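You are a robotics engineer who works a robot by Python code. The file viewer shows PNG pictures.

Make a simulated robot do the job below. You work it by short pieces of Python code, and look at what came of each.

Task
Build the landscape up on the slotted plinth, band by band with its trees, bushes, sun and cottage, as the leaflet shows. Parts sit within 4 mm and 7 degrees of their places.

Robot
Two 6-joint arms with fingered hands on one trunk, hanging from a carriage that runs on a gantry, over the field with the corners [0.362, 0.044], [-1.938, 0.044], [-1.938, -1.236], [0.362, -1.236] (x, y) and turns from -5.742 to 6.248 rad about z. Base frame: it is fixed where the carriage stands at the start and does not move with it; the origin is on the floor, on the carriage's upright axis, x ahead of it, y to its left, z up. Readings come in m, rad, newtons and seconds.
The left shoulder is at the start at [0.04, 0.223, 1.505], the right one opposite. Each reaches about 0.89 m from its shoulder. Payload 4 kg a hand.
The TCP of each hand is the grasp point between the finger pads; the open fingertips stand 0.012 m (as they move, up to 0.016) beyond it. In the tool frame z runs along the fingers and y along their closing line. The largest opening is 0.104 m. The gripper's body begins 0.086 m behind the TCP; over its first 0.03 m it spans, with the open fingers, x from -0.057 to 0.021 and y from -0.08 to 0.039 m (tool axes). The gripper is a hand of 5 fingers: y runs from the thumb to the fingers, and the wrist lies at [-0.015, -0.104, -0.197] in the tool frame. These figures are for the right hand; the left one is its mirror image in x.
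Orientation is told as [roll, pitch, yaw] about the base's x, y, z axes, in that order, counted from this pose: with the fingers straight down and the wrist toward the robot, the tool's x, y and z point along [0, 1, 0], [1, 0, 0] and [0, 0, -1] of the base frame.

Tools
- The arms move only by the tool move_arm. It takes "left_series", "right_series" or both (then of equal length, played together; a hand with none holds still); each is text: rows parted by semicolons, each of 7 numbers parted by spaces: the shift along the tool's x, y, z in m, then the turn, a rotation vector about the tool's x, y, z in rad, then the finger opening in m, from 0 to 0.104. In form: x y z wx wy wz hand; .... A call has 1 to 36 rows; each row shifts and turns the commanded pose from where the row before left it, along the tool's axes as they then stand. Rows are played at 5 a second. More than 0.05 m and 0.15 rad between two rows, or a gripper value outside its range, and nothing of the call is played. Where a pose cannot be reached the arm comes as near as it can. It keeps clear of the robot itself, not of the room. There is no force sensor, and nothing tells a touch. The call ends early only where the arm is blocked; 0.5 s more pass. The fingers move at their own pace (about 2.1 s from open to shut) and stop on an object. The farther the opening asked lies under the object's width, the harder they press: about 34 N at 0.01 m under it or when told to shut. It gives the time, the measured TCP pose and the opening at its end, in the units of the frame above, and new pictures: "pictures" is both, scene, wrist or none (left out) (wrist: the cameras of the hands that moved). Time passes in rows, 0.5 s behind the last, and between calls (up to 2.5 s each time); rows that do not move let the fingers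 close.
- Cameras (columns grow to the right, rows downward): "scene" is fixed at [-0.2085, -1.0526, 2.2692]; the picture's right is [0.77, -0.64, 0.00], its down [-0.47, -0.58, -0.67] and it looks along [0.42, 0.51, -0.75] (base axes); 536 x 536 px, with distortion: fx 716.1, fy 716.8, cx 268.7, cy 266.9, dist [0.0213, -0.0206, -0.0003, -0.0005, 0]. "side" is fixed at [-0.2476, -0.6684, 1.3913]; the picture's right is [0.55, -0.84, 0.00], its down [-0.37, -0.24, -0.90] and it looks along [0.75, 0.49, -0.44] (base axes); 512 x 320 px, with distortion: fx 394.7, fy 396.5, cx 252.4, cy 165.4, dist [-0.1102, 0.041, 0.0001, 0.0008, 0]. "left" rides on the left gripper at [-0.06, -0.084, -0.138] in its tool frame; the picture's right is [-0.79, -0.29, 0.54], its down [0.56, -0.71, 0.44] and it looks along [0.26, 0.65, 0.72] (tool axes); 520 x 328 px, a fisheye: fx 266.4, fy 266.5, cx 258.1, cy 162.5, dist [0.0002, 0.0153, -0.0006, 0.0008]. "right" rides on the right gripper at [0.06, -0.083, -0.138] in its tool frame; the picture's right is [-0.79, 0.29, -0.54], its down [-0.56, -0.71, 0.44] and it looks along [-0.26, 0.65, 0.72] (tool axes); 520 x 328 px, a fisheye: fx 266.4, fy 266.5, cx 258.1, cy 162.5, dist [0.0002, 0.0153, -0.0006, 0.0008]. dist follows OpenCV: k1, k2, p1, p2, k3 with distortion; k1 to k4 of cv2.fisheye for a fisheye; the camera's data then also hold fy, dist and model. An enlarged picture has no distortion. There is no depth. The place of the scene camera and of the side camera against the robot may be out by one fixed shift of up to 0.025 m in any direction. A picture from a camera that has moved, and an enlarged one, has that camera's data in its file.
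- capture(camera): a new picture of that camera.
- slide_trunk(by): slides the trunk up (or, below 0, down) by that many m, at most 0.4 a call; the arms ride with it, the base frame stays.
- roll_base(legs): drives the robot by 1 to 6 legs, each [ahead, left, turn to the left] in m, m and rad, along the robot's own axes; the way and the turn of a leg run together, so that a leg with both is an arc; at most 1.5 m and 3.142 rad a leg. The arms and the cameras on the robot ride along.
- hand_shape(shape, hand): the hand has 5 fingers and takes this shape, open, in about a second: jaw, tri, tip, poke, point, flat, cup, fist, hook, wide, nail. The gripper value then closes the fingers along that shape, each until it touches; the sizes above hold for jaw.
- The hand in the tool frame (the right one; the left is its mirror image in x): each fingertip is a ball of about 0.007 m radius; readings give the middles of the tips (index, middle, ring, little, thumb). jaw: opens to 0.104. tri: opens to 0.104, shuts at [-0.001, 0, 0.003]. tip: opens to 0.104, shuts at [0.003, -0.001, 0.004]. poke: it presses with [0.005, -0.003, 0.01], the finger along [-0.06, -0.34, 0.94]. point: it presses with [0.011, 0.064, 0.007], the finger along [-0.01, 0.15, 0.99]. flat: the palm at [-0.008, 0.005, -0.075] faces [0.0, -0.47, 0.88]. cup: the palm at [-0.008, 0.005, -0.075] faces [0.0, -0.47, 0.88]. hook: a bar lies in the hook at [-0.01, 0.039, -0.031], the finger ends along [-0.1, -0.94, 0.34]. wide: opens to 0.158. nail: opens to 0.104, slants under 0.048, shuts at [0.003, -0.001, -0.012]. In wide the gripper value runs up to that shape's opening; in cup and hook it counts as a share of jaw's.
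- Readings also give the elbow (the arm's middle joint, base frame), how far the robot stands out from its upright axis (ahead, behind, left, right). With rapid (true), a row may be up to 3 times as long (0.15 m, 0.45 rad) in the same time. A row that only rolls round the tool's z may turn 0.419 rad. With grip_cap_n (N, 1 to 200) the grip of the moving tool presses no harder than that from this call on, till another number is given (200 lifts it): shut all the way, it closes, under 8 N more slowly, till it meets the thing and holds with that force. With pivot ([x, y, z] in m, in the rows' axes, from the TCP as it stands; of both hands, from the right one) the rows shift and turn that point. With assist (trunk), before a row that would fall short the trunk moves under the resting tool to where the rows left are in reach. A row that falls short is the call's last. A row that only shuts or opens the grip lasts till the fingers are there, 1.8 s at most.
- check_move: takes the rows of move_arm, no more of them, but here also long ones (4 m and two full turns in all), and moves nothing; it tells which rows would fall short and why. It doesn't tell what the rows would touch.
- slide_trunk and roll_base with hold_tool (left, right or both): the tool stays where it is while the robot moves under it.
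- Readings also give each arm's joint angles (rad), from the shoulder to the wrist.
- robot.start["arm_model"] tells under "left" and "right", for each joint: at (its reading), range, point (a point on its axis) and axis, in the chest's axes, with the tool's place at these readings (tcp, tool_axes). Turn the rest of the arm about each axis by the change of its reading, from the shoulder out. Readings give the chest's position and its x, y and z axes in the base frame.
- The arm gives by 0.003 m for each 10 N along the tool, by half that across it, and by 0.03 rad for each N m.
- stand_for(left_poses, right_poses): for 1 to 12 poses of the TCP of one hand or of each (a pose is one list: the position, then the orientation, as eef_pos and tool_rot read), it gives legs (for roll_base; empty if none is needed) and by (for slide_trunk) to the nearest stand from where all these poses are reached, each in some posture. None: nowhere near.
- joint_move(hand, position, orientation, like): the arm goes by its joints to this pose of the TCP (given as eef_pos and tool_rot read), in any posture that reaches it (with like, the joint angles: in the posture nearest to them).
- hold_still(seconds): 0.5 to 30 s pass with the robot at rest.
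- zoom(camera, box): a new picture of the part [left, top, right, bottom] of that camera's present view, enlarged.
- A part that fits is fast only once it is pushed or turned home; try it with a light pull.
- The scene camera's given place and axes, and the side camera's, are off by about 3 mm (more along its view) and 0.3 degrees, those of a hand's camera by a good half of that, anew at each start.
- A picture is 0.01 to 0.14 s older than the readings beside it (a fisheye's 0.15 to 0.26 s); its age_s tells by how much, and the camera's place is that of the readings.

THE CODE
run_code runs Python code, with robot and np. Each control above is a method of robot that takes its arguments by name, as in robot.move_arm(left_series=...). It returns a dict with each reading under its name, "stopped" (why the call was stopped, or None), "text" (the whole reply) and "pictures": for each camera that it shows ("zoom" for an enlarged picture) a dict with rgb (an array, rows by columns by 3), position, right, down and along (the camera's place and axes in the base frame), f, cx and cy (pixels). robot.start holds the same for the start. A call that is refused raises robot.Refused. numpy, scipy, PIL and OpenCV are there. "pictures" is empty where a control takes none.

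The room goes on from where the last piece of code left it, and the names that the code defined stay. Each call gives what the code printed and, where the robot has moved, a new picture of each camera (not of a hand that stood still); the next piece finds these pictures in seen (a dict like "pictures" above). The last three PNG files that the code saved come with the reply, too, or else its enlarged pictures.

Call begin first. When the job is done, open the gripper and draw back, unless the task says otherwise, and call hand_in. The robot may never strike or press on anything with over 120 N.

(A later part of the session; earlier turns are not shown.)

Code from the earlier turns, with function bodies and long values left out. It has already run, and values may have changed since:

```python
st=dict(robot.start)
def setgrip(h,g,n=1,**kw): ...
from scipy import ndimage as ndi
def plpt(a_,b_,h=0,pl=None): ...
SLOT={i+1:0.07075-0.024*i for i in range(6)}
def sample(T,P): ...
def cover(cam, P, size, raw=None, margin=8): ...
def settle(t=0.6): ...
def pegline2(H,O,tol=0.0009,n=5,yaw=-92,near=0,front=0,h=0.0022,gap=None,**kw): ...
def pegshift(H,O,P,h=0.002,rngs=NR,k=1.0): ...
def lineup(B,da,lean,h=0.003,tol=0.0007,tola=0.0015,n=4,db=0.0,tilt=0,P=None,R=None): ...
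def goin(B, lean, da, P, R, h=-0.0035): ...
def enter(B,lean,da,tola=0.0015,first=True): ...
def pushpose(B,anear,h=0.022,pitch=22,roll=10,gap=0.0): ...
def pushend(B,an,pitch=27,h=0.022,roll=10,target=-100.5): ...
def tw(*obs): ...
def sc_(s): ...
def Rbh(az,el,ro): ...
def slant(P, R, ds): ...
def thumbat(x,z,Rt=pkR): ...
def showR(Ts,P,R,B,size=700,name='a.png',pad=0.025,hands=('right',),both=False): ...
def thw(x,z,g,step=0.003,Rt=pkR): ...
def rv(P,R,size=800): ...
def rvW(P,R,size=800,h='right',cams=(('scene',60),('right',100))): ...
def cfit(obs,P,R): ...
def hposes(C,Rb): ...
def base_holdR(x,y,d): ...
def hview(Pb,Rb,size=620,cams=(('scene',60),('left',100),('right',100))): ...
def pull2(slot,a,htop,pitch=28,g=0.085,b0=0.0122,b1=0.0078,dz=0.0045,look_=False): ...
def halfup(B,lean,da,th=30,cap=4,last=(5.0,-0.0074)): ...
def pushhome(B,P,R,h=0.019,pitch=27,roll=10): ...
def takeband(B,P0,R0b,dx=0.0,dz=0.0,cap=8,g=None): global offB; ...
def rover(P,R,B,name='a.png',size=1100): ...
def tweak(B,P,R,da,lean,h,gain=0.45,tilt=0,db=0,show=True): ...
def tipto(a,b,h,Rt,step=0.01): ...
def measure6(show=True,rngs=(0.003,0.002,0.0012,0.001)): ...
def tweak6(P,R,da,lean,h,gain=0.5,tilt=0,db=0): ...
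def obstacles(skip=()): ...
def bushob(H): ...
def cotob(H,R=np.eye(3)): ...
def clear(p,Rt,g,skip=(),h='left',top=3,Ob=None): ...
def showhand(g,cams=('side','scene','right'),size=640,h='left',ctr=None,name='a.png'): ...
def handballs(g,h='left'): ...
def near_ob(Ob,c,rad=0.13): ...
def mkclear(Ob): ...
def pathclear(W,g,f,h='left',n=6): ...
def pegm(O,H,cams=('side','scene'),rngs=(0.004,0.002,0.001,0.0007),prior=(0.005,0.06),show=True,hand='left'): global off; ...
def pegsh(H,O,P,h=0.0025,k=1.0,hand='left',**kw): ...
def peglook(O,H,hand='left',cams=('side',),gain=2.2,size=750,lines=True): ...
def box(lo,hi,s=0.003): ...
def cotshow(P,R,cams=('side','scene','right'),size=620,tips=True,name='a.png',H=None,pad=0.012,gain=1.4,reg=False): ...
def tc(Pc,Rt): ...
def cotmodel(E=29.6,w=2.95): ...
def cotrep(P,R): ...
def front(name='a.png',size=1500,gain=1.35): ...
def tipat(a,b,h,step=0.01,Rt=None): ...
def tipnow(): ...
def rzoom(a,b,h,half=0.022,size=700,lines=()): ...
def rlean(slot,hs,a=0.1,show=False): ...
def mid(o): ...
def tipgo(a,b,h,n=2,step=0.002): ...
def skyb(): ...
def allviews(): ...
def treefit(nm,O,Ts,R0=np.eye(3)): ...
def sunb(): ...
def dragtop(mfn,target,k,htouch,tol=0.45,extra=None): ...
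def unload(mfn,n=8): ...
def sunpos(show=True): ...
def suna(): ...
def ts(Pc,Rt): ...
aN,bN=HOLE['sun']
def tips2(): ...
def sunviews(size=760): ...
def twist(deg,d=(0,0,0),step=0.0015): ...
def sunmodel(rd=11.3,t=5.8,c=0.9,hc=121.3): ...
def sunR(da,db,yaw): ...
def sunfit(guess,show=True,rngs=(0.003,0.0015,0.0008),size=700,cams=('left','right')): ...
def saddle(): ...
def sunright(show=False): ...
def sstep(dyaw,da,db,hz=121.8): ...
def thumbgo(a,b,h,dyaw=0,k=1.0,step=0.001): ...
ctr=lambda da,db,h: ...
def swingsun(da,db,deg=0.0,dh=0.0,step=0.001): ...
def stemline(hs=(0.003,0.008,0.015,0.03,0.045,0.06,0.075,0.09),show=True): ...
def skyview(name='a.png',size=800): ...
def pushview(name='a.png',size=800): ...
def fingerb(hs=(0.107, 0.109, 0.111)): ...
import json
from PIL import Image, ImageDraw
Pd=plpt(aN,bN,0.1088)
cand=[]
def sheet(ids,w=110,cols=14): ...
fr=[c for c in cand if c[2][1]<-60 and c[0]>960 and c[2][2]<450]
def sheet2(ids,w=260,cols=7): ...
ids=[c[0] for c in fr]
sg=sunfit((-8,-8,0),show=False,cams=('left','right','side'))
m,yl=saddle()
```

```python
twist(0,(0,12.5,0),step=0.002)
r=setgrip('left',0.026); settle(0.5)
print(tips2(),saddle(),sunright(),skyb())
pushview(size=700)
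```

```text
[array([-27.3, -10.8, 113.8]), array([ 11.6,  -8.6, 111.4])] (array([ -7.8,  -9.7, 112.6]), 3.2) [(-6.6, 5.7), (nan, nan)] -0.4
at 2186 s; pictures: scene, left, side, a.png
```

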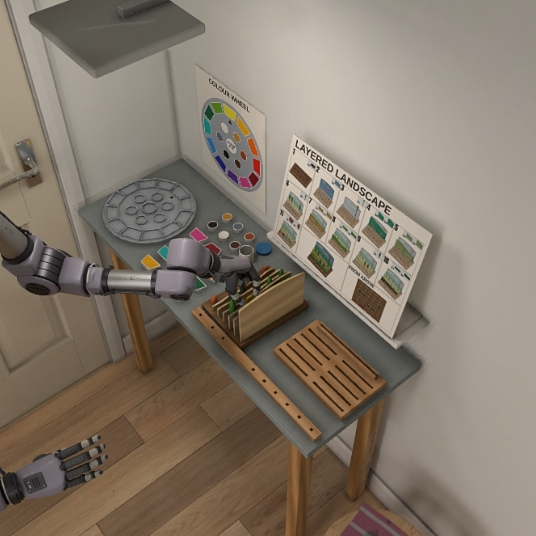

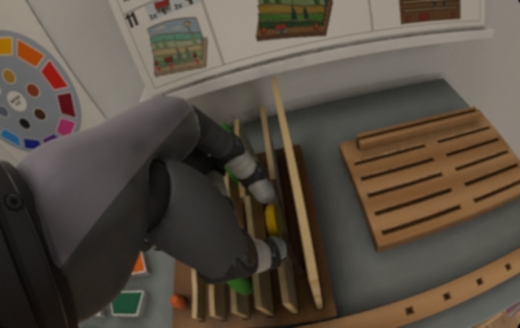

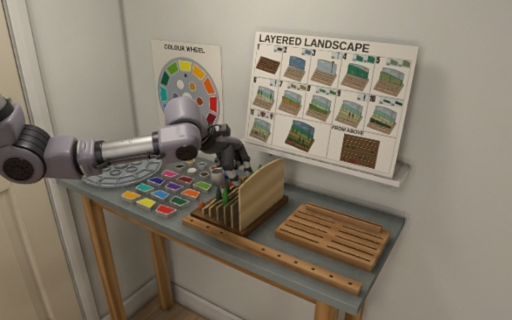

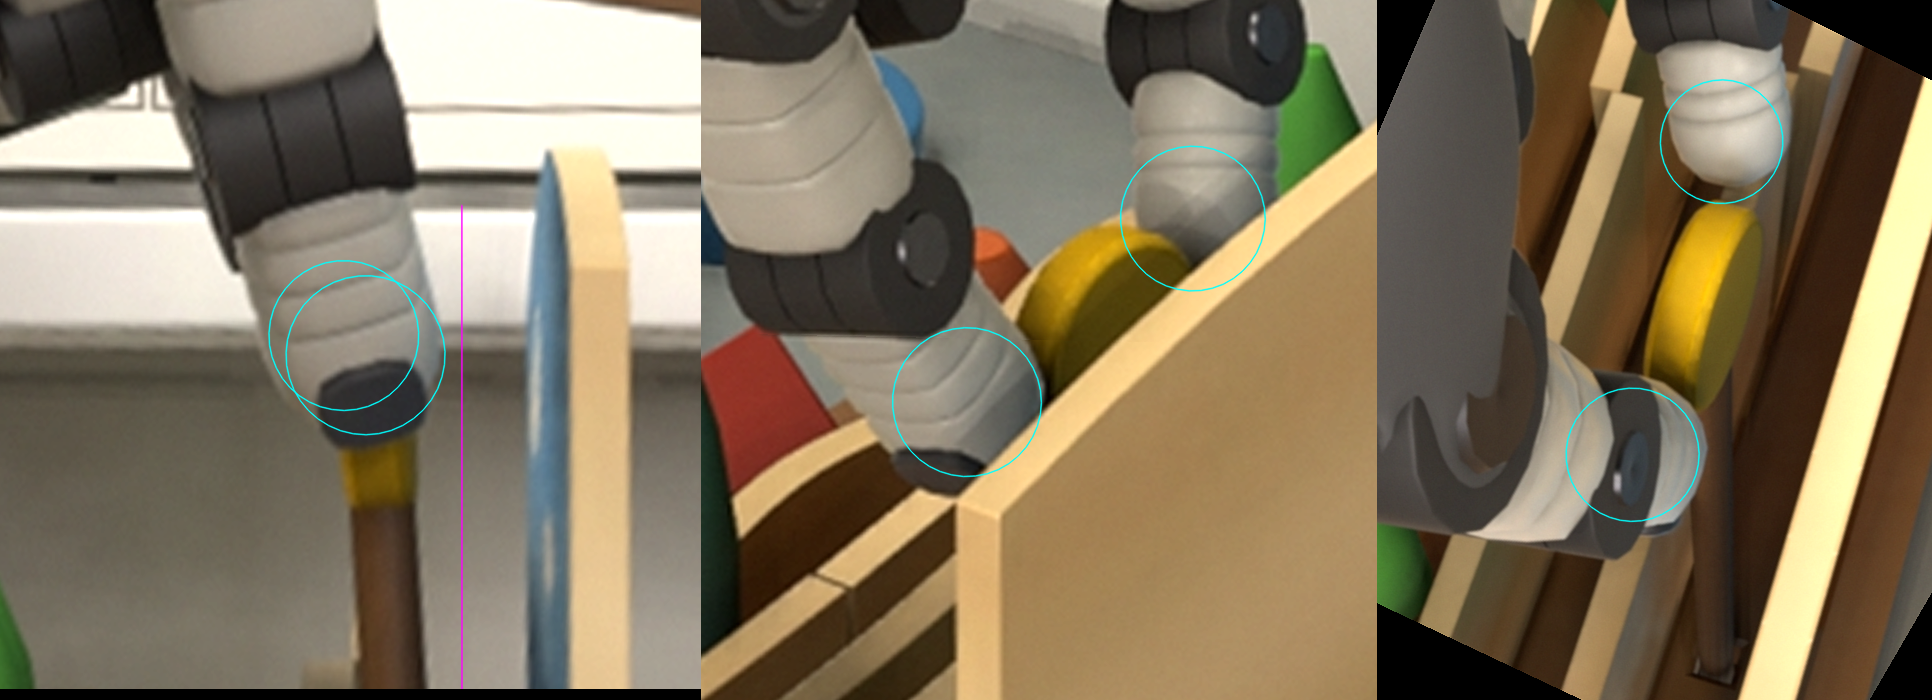

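```python
twist(-0.8,(0,1.7,0),step=0.0007)
print(tips2(),saddle(),sunright(),skyb())
pushview(size=700)
```

```text
[array([-27.7,  -7.5, 112.4]), array([ 11.3,  -5.7, 109.8])] (array([ -8.2,  -6.6, 111.1]), 2.6) [(-6.7, 5.9), (nan, nan)] -0.4
at 2187 s; pictures: scene, side, a.png
```

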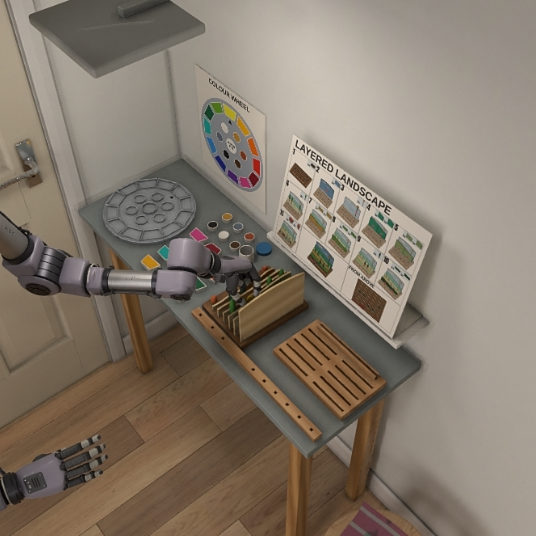

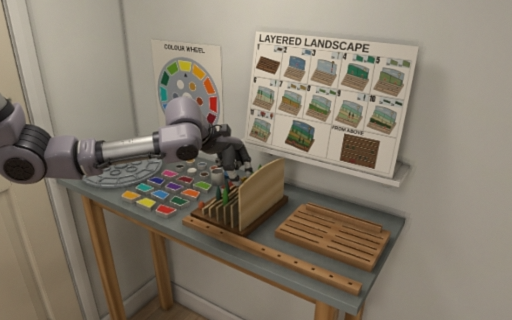

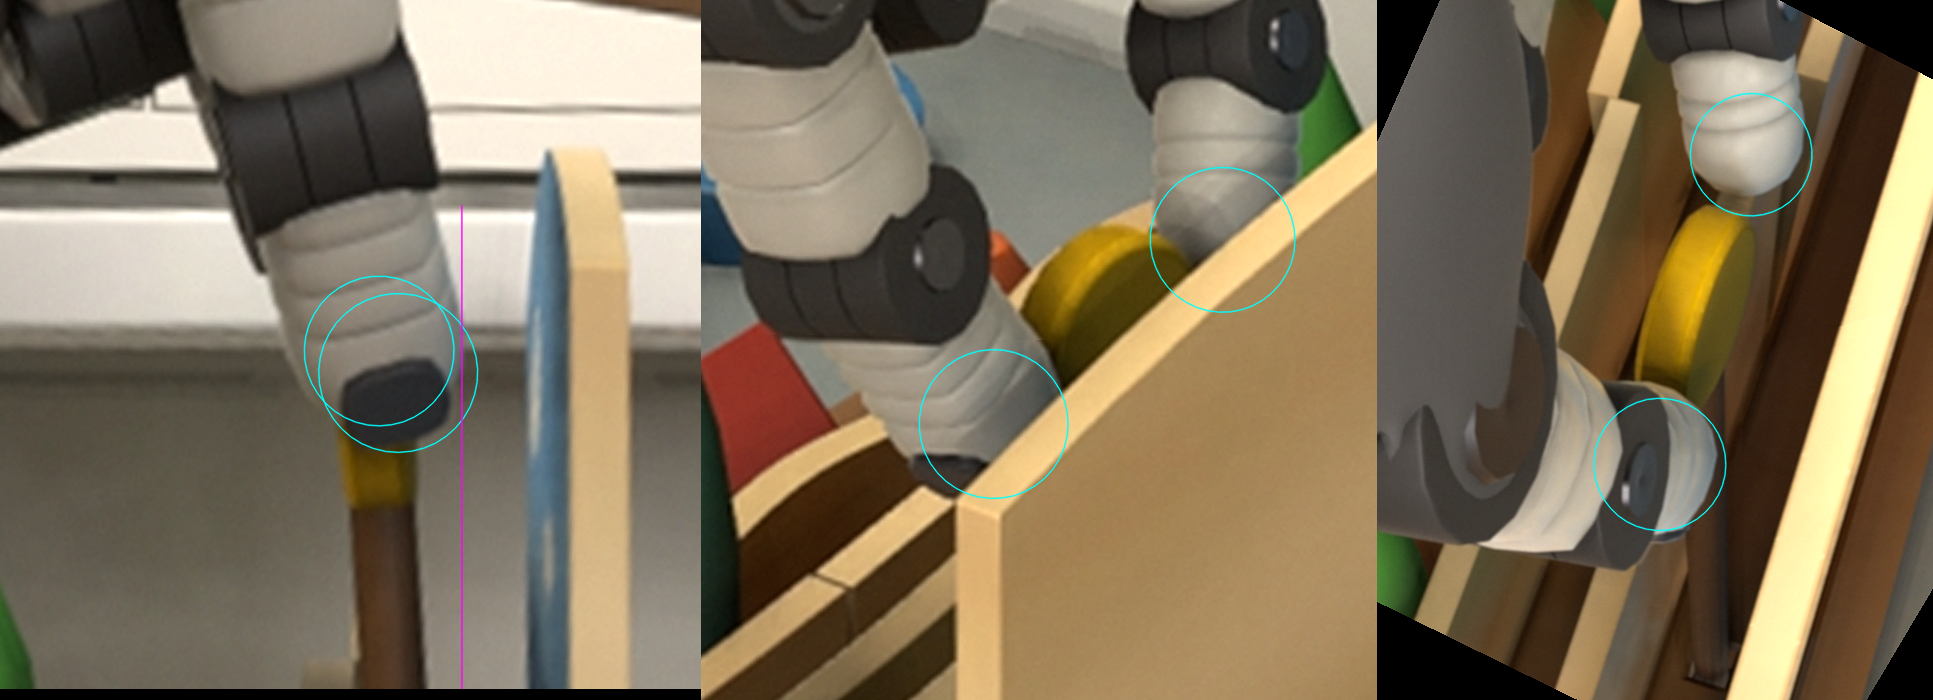

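```python
r=setgrip('left',0.0,grip_cap_n=1.0); settle(0.8)
print(tips2(),saddle(),sunright(),skyb(),st['left_opening'])
sg=sunfit((-8,-8,0),show=False,cams=('left','right','side'))
pushview(size=700)
```

```text
[array([-25.4,  -5.8, 112.8]), array([ 10.2,  -5.7, 110.6])] (array([ -7.6,  -5.8, 111.7]), 0.2) [(-6.8, 5.8), (nan, nan)] -0.2 0.0205
sun da,db,yaw (np.float64(-8.2), np.float64(-7.9), -1.5) h 108.5 [13, 27, 10]
at 2189 s; pictures: scene, left, side, a.png
```

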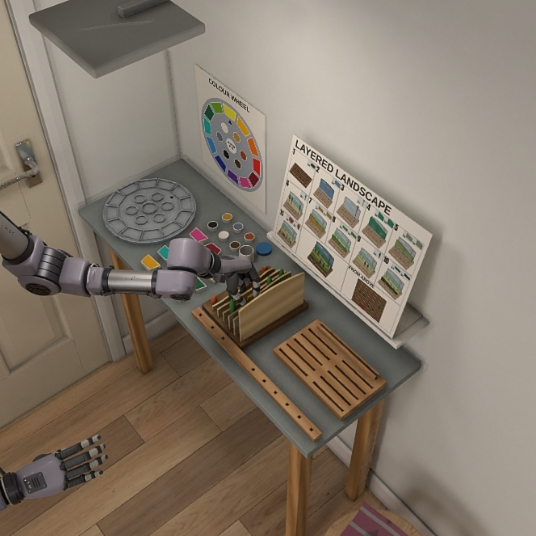

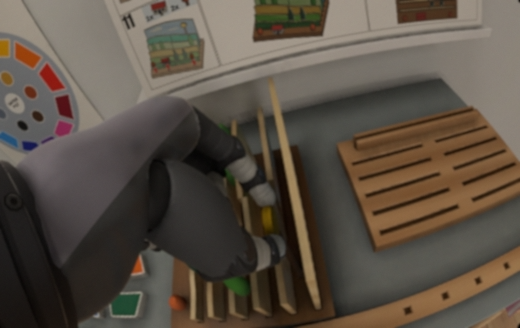

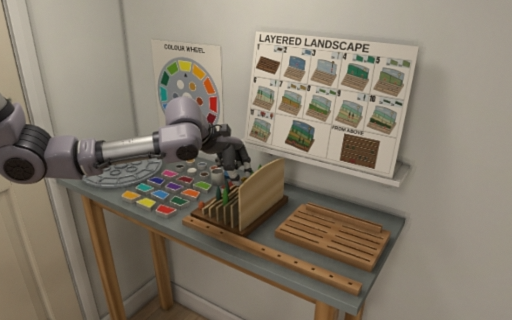

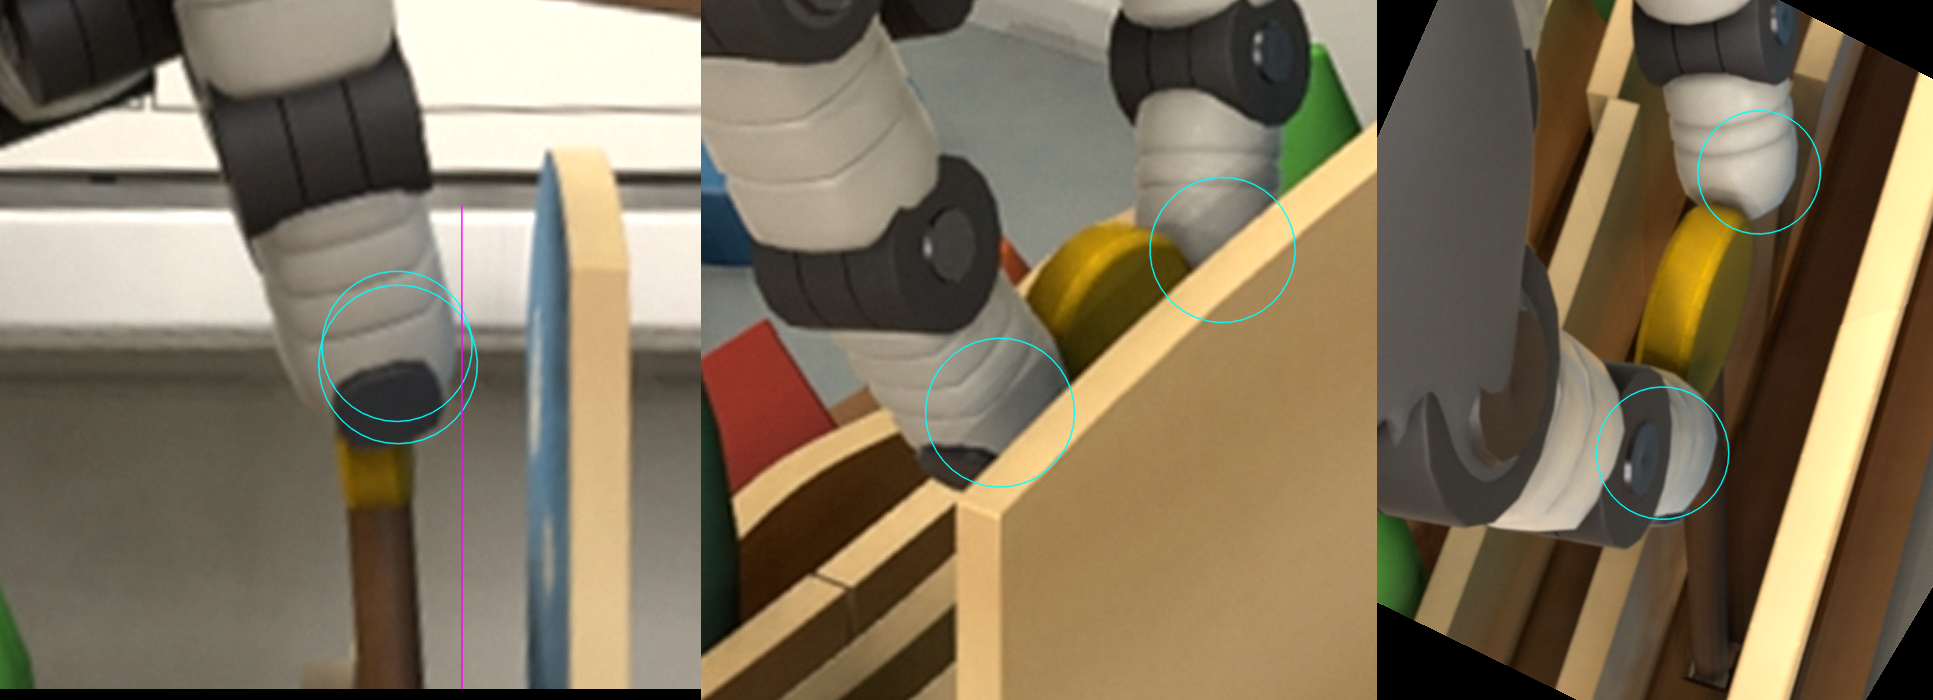

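```python
def stemfit(hs=np.arange(0.028,0.0921,0.004)):
    G=np.array([plpt(aN,bN+d,h_) for d in(-0.014,0.012) for h_ in(0.02,0.10)]);T=cover('right',G,55);bs=np.arange(-0.008,0.0081,0.00005);e=[]
    for hh in hs:
        X=np.array([[plpt(aN,bN+d,hh+q) for d in bs] for q in(-0.001,0,0.001)]);I=np.exp(np.nanmean(sample(T,X),0)).mean(1);g=ndi.gaussian_filter1d(I,4,order=1)
        dark=ndi.gaussian_filter1d(I,4)<60;g=np.where(np.roll(dark,12),g,0);k=np.argmax(g);e.append(bs[k]*1000)
    e=np.array(e);h=np.array(hs)*1000;ok=np.ones(len(e),bool)
    for i in range(3):
        c=np.polyfit(h[ok],e[ok],1);res=e-np.polyval(c,h);ok=np.abs(res)<max(0.2,2*np.median(np.abs(res)))
    return dict(foot=round(np.polyval(c,-13.5)-2.9,2),disc=round(np.polyval(c,109)-2.9,2),lean=round(c[0]*122.5,2),n=int(ok.sum()))
print(stemfit())
swingsun(6.8,6.3,deg=0.5,step=0.0008)
print(tips2(),saddle(),sunright(),skyb(),st['left_opening'],stemfit())
sg=sunfit((-1,-1.5,0),show=False,cams=('left','right','side'))
pushview(size=700)
```

```text
{'foot': np.float64(-0.04), 'disc': np.float64(-7.96), 'lean': np.float64(-7.92), 'n': 17}
[array([-16.6,  -1.3, 115.5]), array([ 18.9,  -0.7, 110.1])] (array([  1.1,  -1. , 112.8]), 1.0) [(-1.9, 5.7), (nan, nan)] -0.5 0.0188 {'foot': np.float64(-0.18), 'disc': np.float64(-2.04), 'lean': np.float64(-1.87), 'n': 17}
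sun da,db,yaw (np.float64(-0.4), np.float64(-2.0), 3.1) h 109.1 [13, 25, 9]
at 2192 s; pictures: scene, left, side, a.png
```

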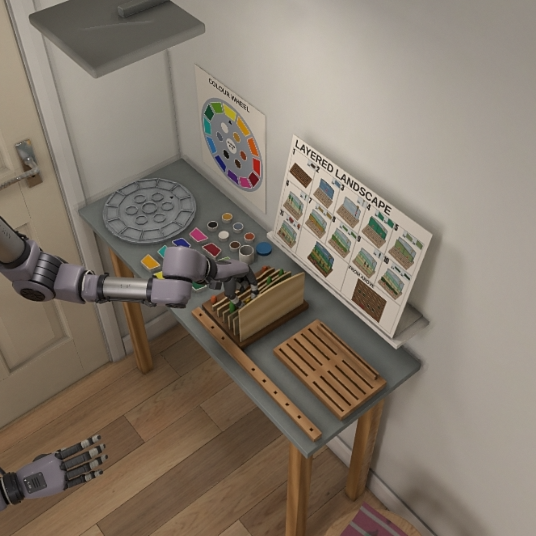

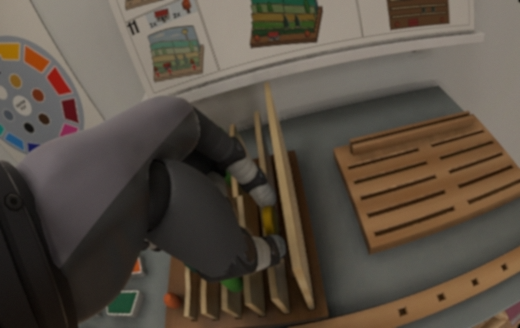

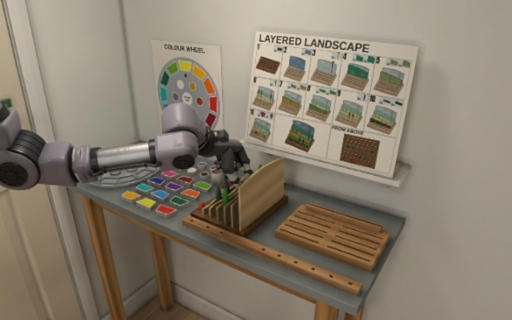

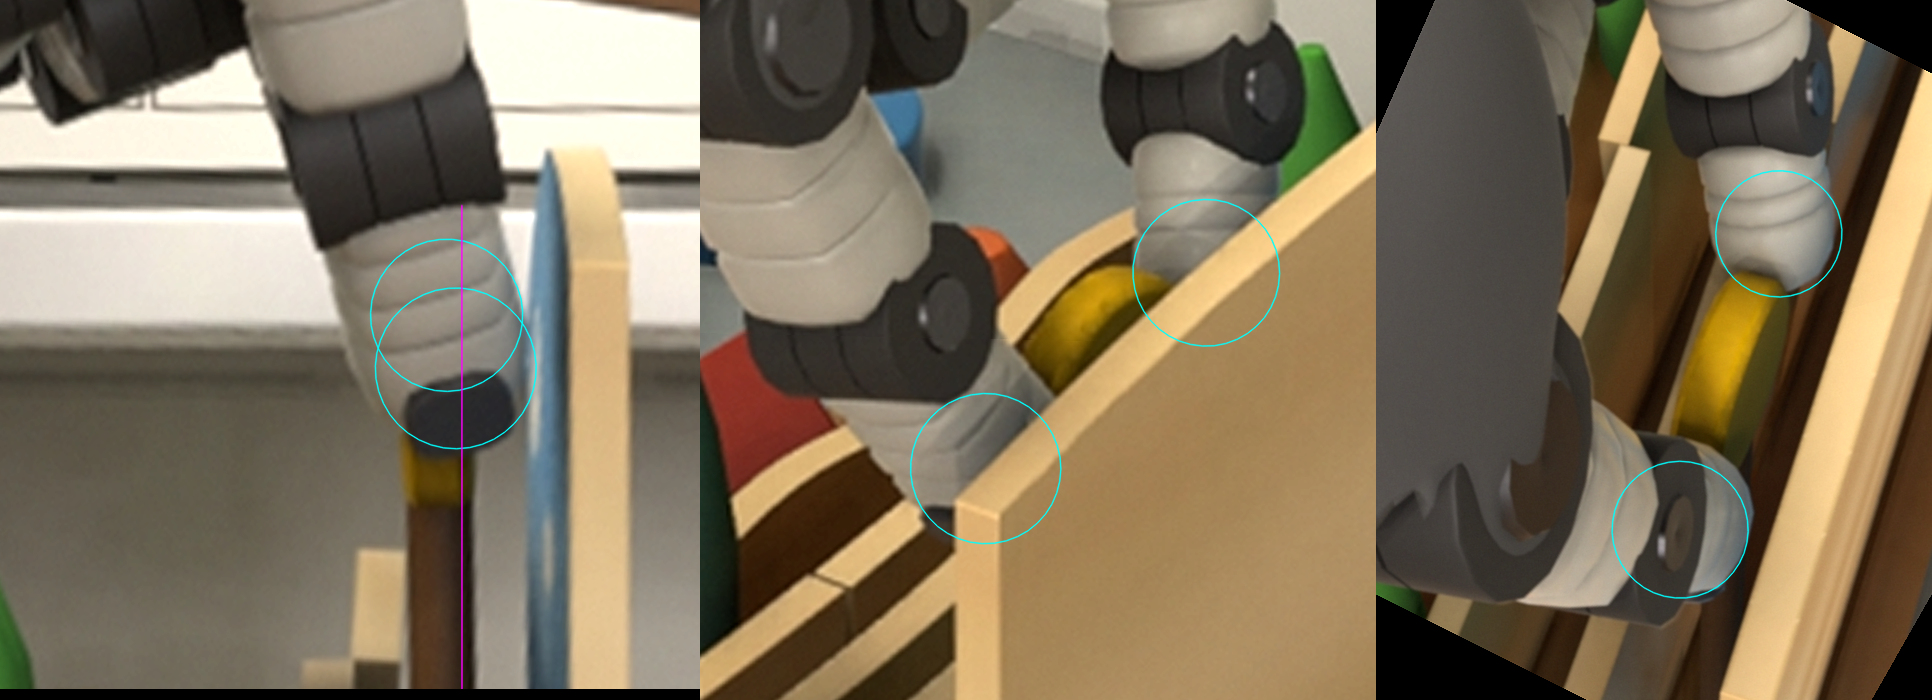

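```python
twist(-1.0,(-0.6,1.0,-0.2),step=0.0004)
f=stemfit();print(tips2(),saddle(),skyb(),st['left_opening'],f)
sg=sunfit((-1,-1,0),show=True,cams=('left','right','side'))
```

```text
[array([-17.9,   0.3, 116.3]), array([ 17.6,   0.2, 110.8])] (array([ -0.1,   0.2, 113.6]), -0.2) -0.5 0.0188 {'foot': np.float64(-0.27), 'disc': np.float64(-0.59), 'lean': np.float64(-0.32), 'n': 17}
sun da,db,yaw (np.float64(-0.7), np.float64(-0.5), 7.5) h 109.2 [11, 21, 8]
at 2194 s; pictures: scene, side, a.png
```

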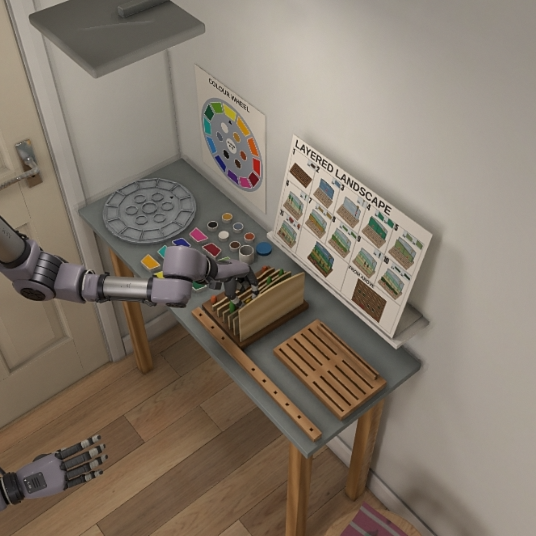

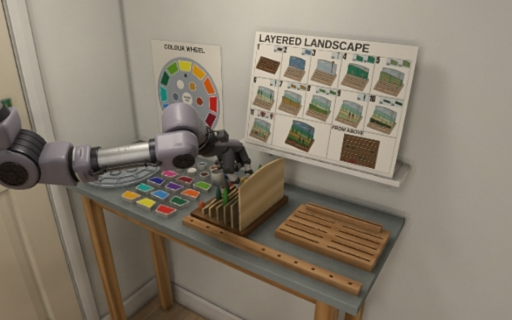

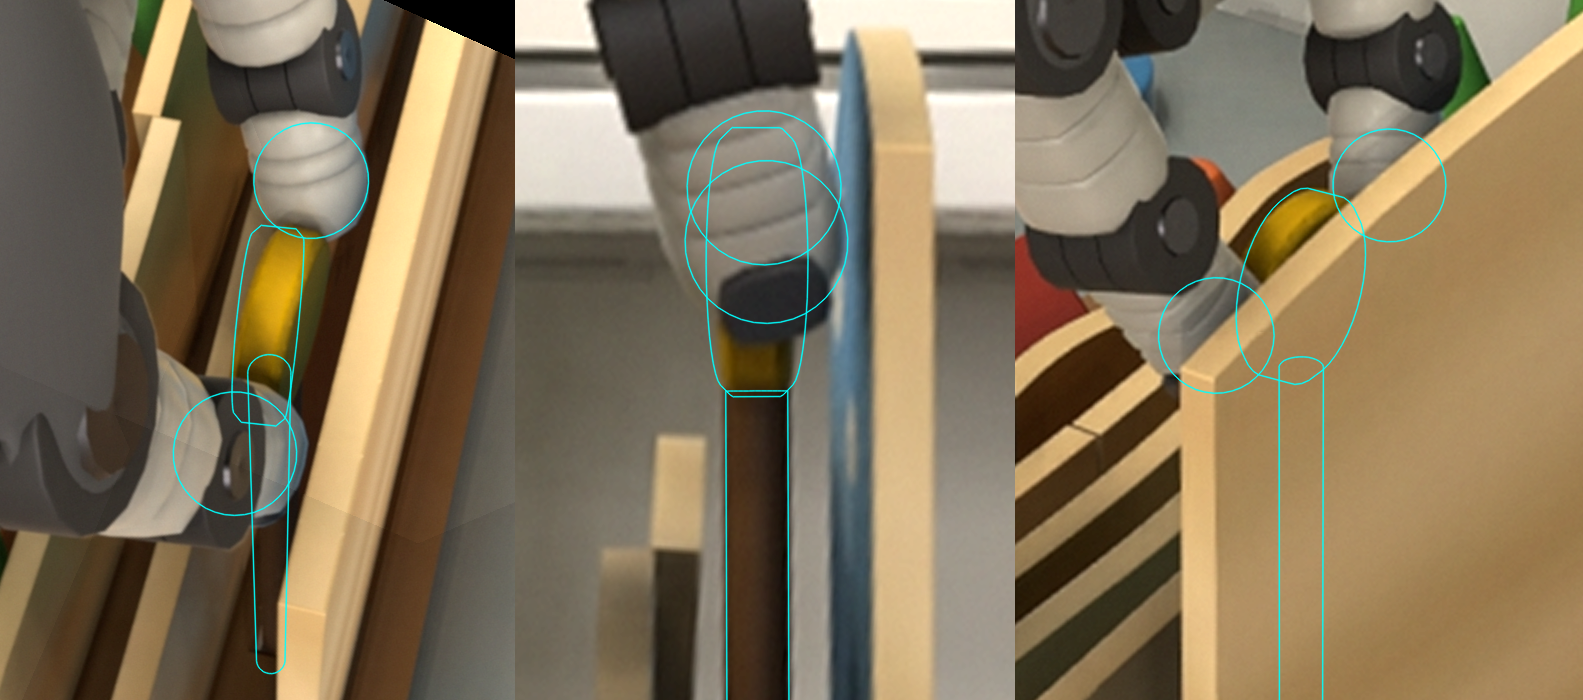

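```python
settle(2.0); print(stemfit())
r=setgrip('left',0.0190); settle(1.0); print(tips2(),st['left_opening'],stemfit())
r=setgrip('left',0.0222); settle(1.5); print(tips2(),st['left_opening'],stemfit(),skyb())
pushview(size=700)
```

```text
{'foot': np.float64(-0.22), 'disc': np.float64(-0.64), 'lean': np.float64(-0.41), 'n': 17}
[array([-18.2,   0.2, 115.2]), array([ 17.7,   0.3, 110.8])] 0.0185 {'foot': np.float64(-0.22), 'disc': np.float64(-0.64), 'lean': np.float64(-0.42), 'n': 17}
[array([-20.6,   0.6, 114.7]), array([ 17.1,   0.4, 110.4])] 0.0206 {'foot': np.float64(-0.25), 'disc': np.float64(-0.13), 'lean': np.float64(0.11), 'n': 17} -0.6
at 2199 s; pictures: scene, side, a.png
```

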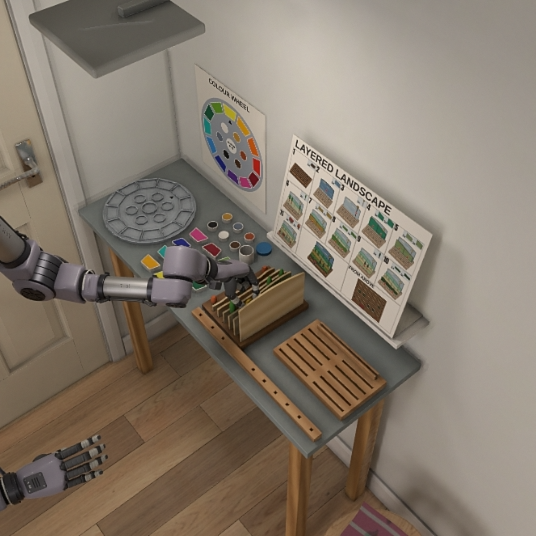

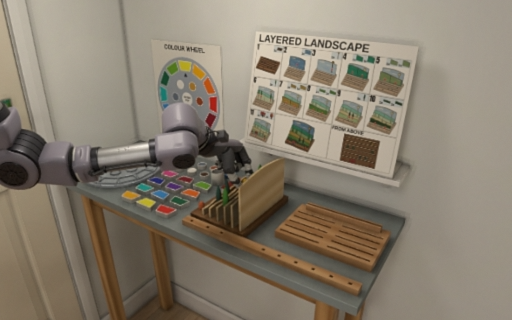

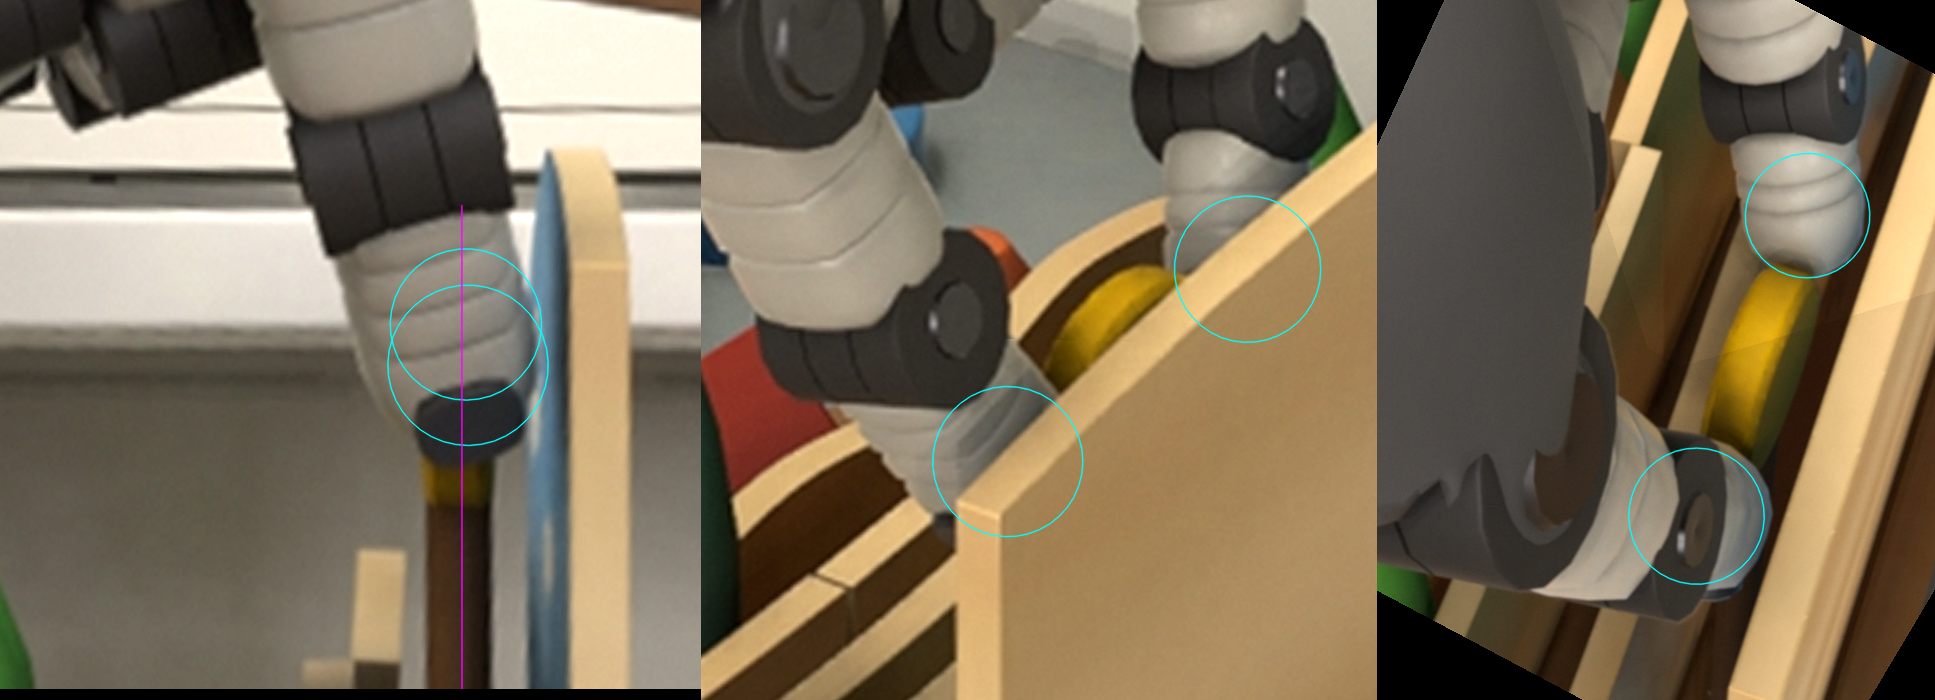

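```python
settle(2.0); print(stemfit())
r=setgrip('left',0.0255); settle(2.0); print(tips2(),st['left_opening'],stemfit(),skyb())
pushview(size=700)
```

```text
{'foot': np.float64(-0.25), 'disc': np.float64(-0.14), 'lean': np.float64(0.11), 'n': 17}
[array([-21.6,   0.1, 114.7]), array([ 17.7,   0.4, 110.9])] 0.0226 {'foot': np.float64(-0.26), 'disc': np.float64(-0.05), 'lean': np.float64(0.21), 'n': 17} -0.5
at 2204 s; pictures: scene, side, a.png
```

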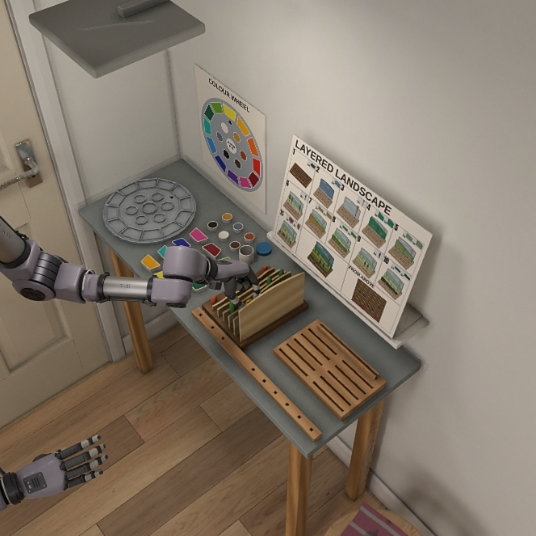

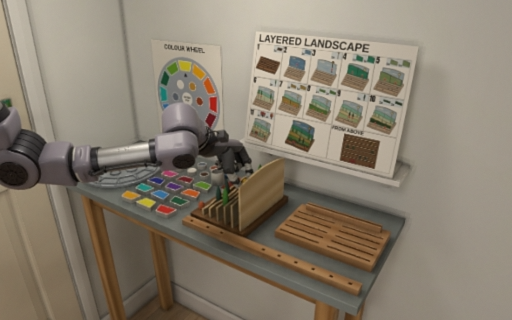

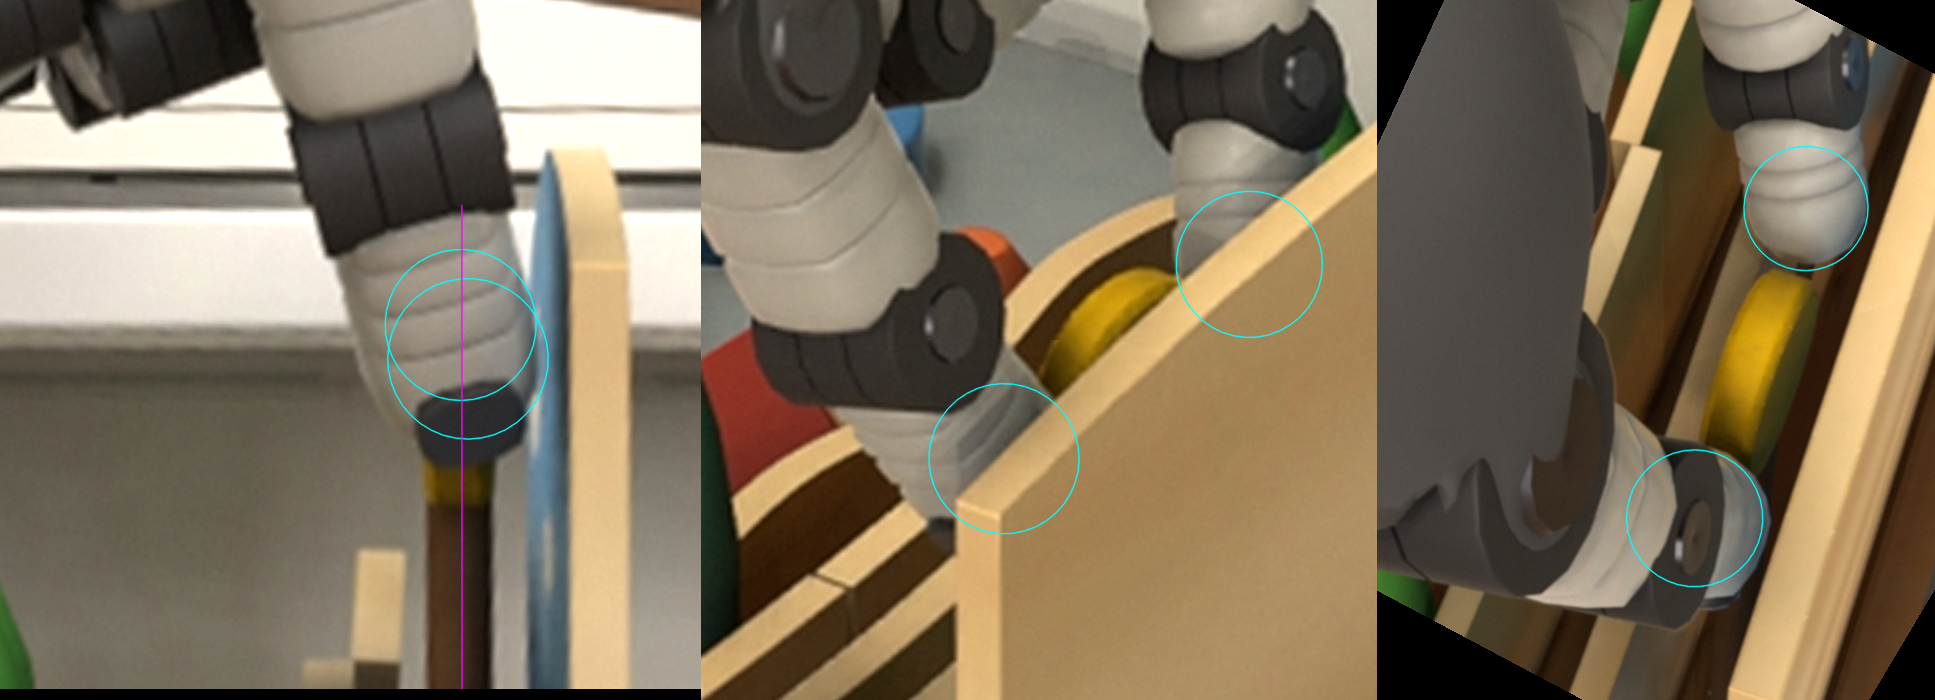

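```python
for g in (0.029,0.0325):
    r=setgrip('left',g); settle(2.0); f=stemfit(); print(g,tips2(),st['left_opening'],f,skyb())
    if abs(f['lean'])>1.5: break
pushview(size=700)
```

```text
0.029 [array([-22.8,  -0.1, 115.6]), array([ 19.7,  -0.8, 110.7])] 0.025 {'foot': np.float64(-0.01), 'disc': np.float64(-7.83), 'lean': np.float64(-7.81), 'n': 17} -0.5
at 2207 s; pictures: scene, side, a.png
```

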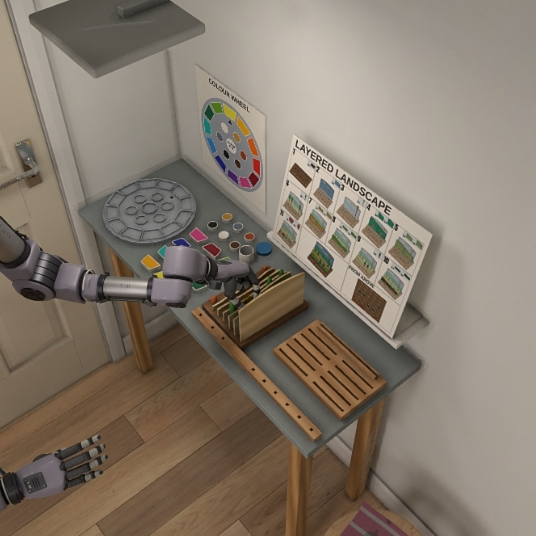

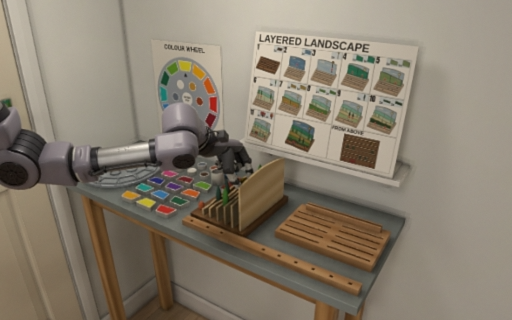

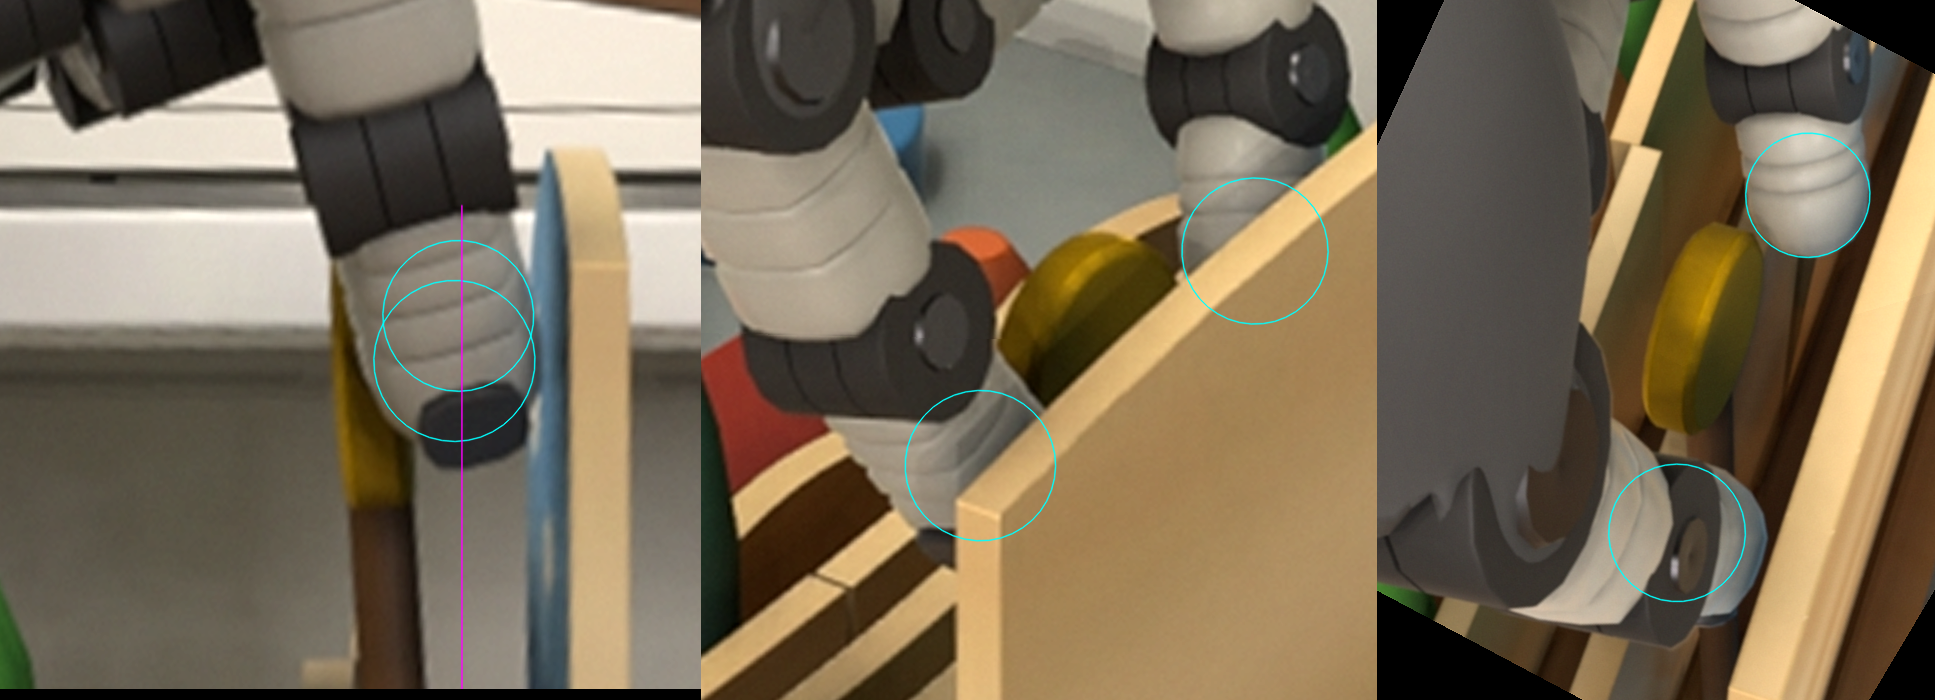

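```python
r=setgrip('left',0.037); settle(0.5)
sg=sunfit((-5,-8,0),show=False,cams=('left','right','side'))
m,yl=saddle();print(tips2(),m,yl,skyb(),stemfit())
# undo the hand's pitch from the last swing while moving onto the disc's plane
swingsun(sg[0]-m[0],-8.4,dh=0.3,step=0.002)
r=setgrip('left',0.027); settle(0.5)
print(tips2(),saddle(),sunright(),skyb())
pushview(size=700)
```

```text
sun da,db,yaw (np.float64(-7.0), np.float64(-7.6), 1.8) h 108.5 [12, 31, 13]
[array([-26.9,  -0.5, 115.6]), array([ 23.1,   1.9, 110.6])] [ -1.9   0.7 113.1] 2.7 -0.4 {'foot': np.float64(-0.02), 'disc': np.float64(-7.8), 'lean': np.float64(-7.78), 'n': 17}
[array([-27.7,  -9.2, 115. ]), array([ 14.9,  -7.1, 113.2])] (array([ -6.4,  -8.1, 114.1]), 2.8) [(-6.7, 5.9), (nan, nan)] 6.2
at 2216 s; pictures: scene, left, side, a.png
```

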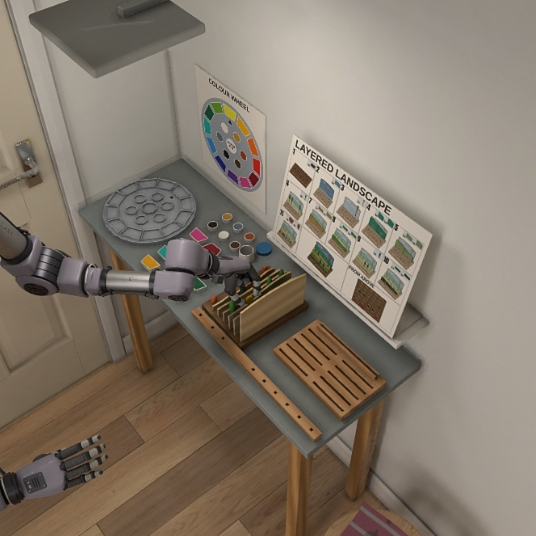

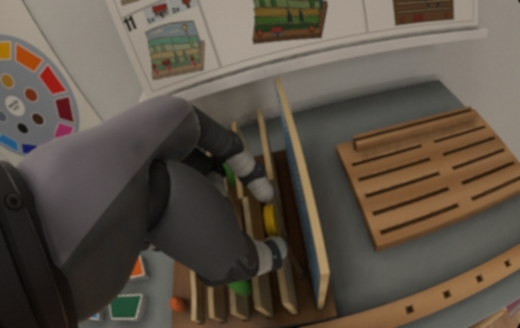

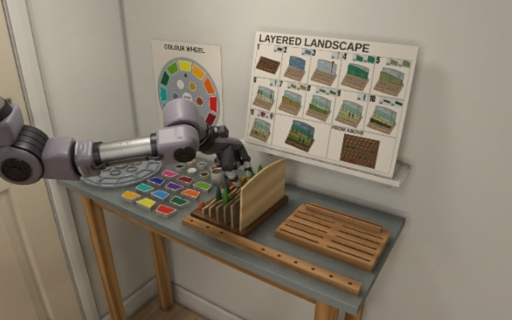

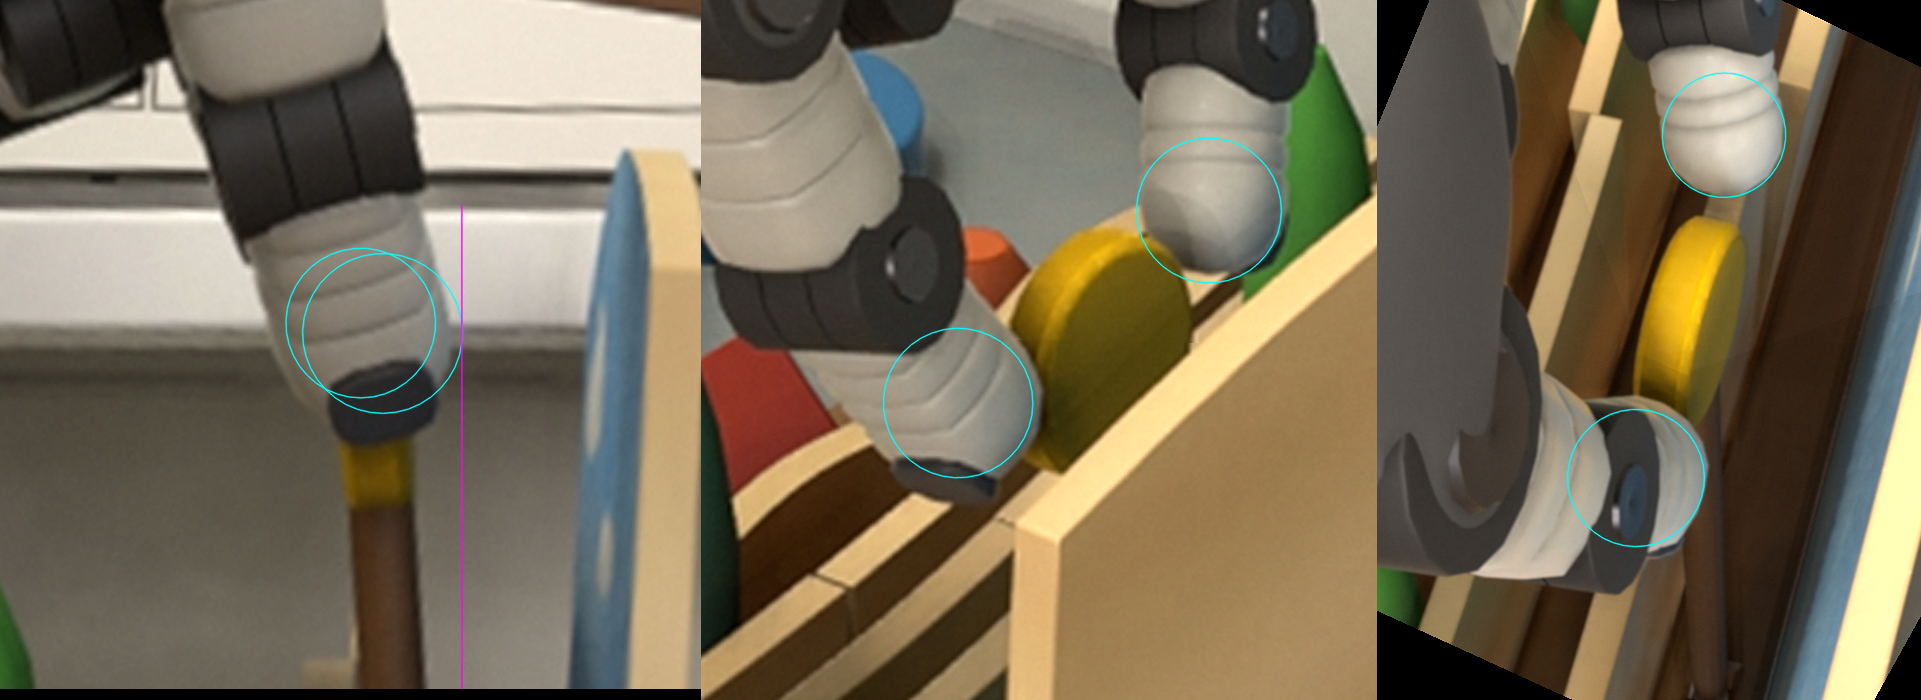

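```python
r=setgrip('left',0.0,grip_cap_n=1.5); settle(0.8)
print(tips2(),st['left_opening'],stemfit())
swingsun(6.5,7.0,step=0.0008)
print(tips2(),stemfit())
sg=sunfit((-0.5,-0.8,0),show=True,cams=('left','right','side'))
```

```text
[array([-22.5,  -8.1, 114.8]), array([ 12.3,  -7.7, 111.6])] 0.0202 {'foot': np.float64(-0.01), 'disc': np.float64(-7.93), 'lean': np.float64(-7.92), 'n': 17}
[array([-17.9,  -2.3, 114.6]), array([ 16.7,  -1.9, 109.8])] {'foot': np.float64(-0.24), 'disc': np.float64(-1.44), 'lean': np.float64(-1.2), 'n': 17}
sun da,db,yaw (np.float64(-0.2), np.float64(-1.5), 7.4) h 109.3 [10, 22, 10]
at 2221 s; pictures: scene, left, side, a.png
```

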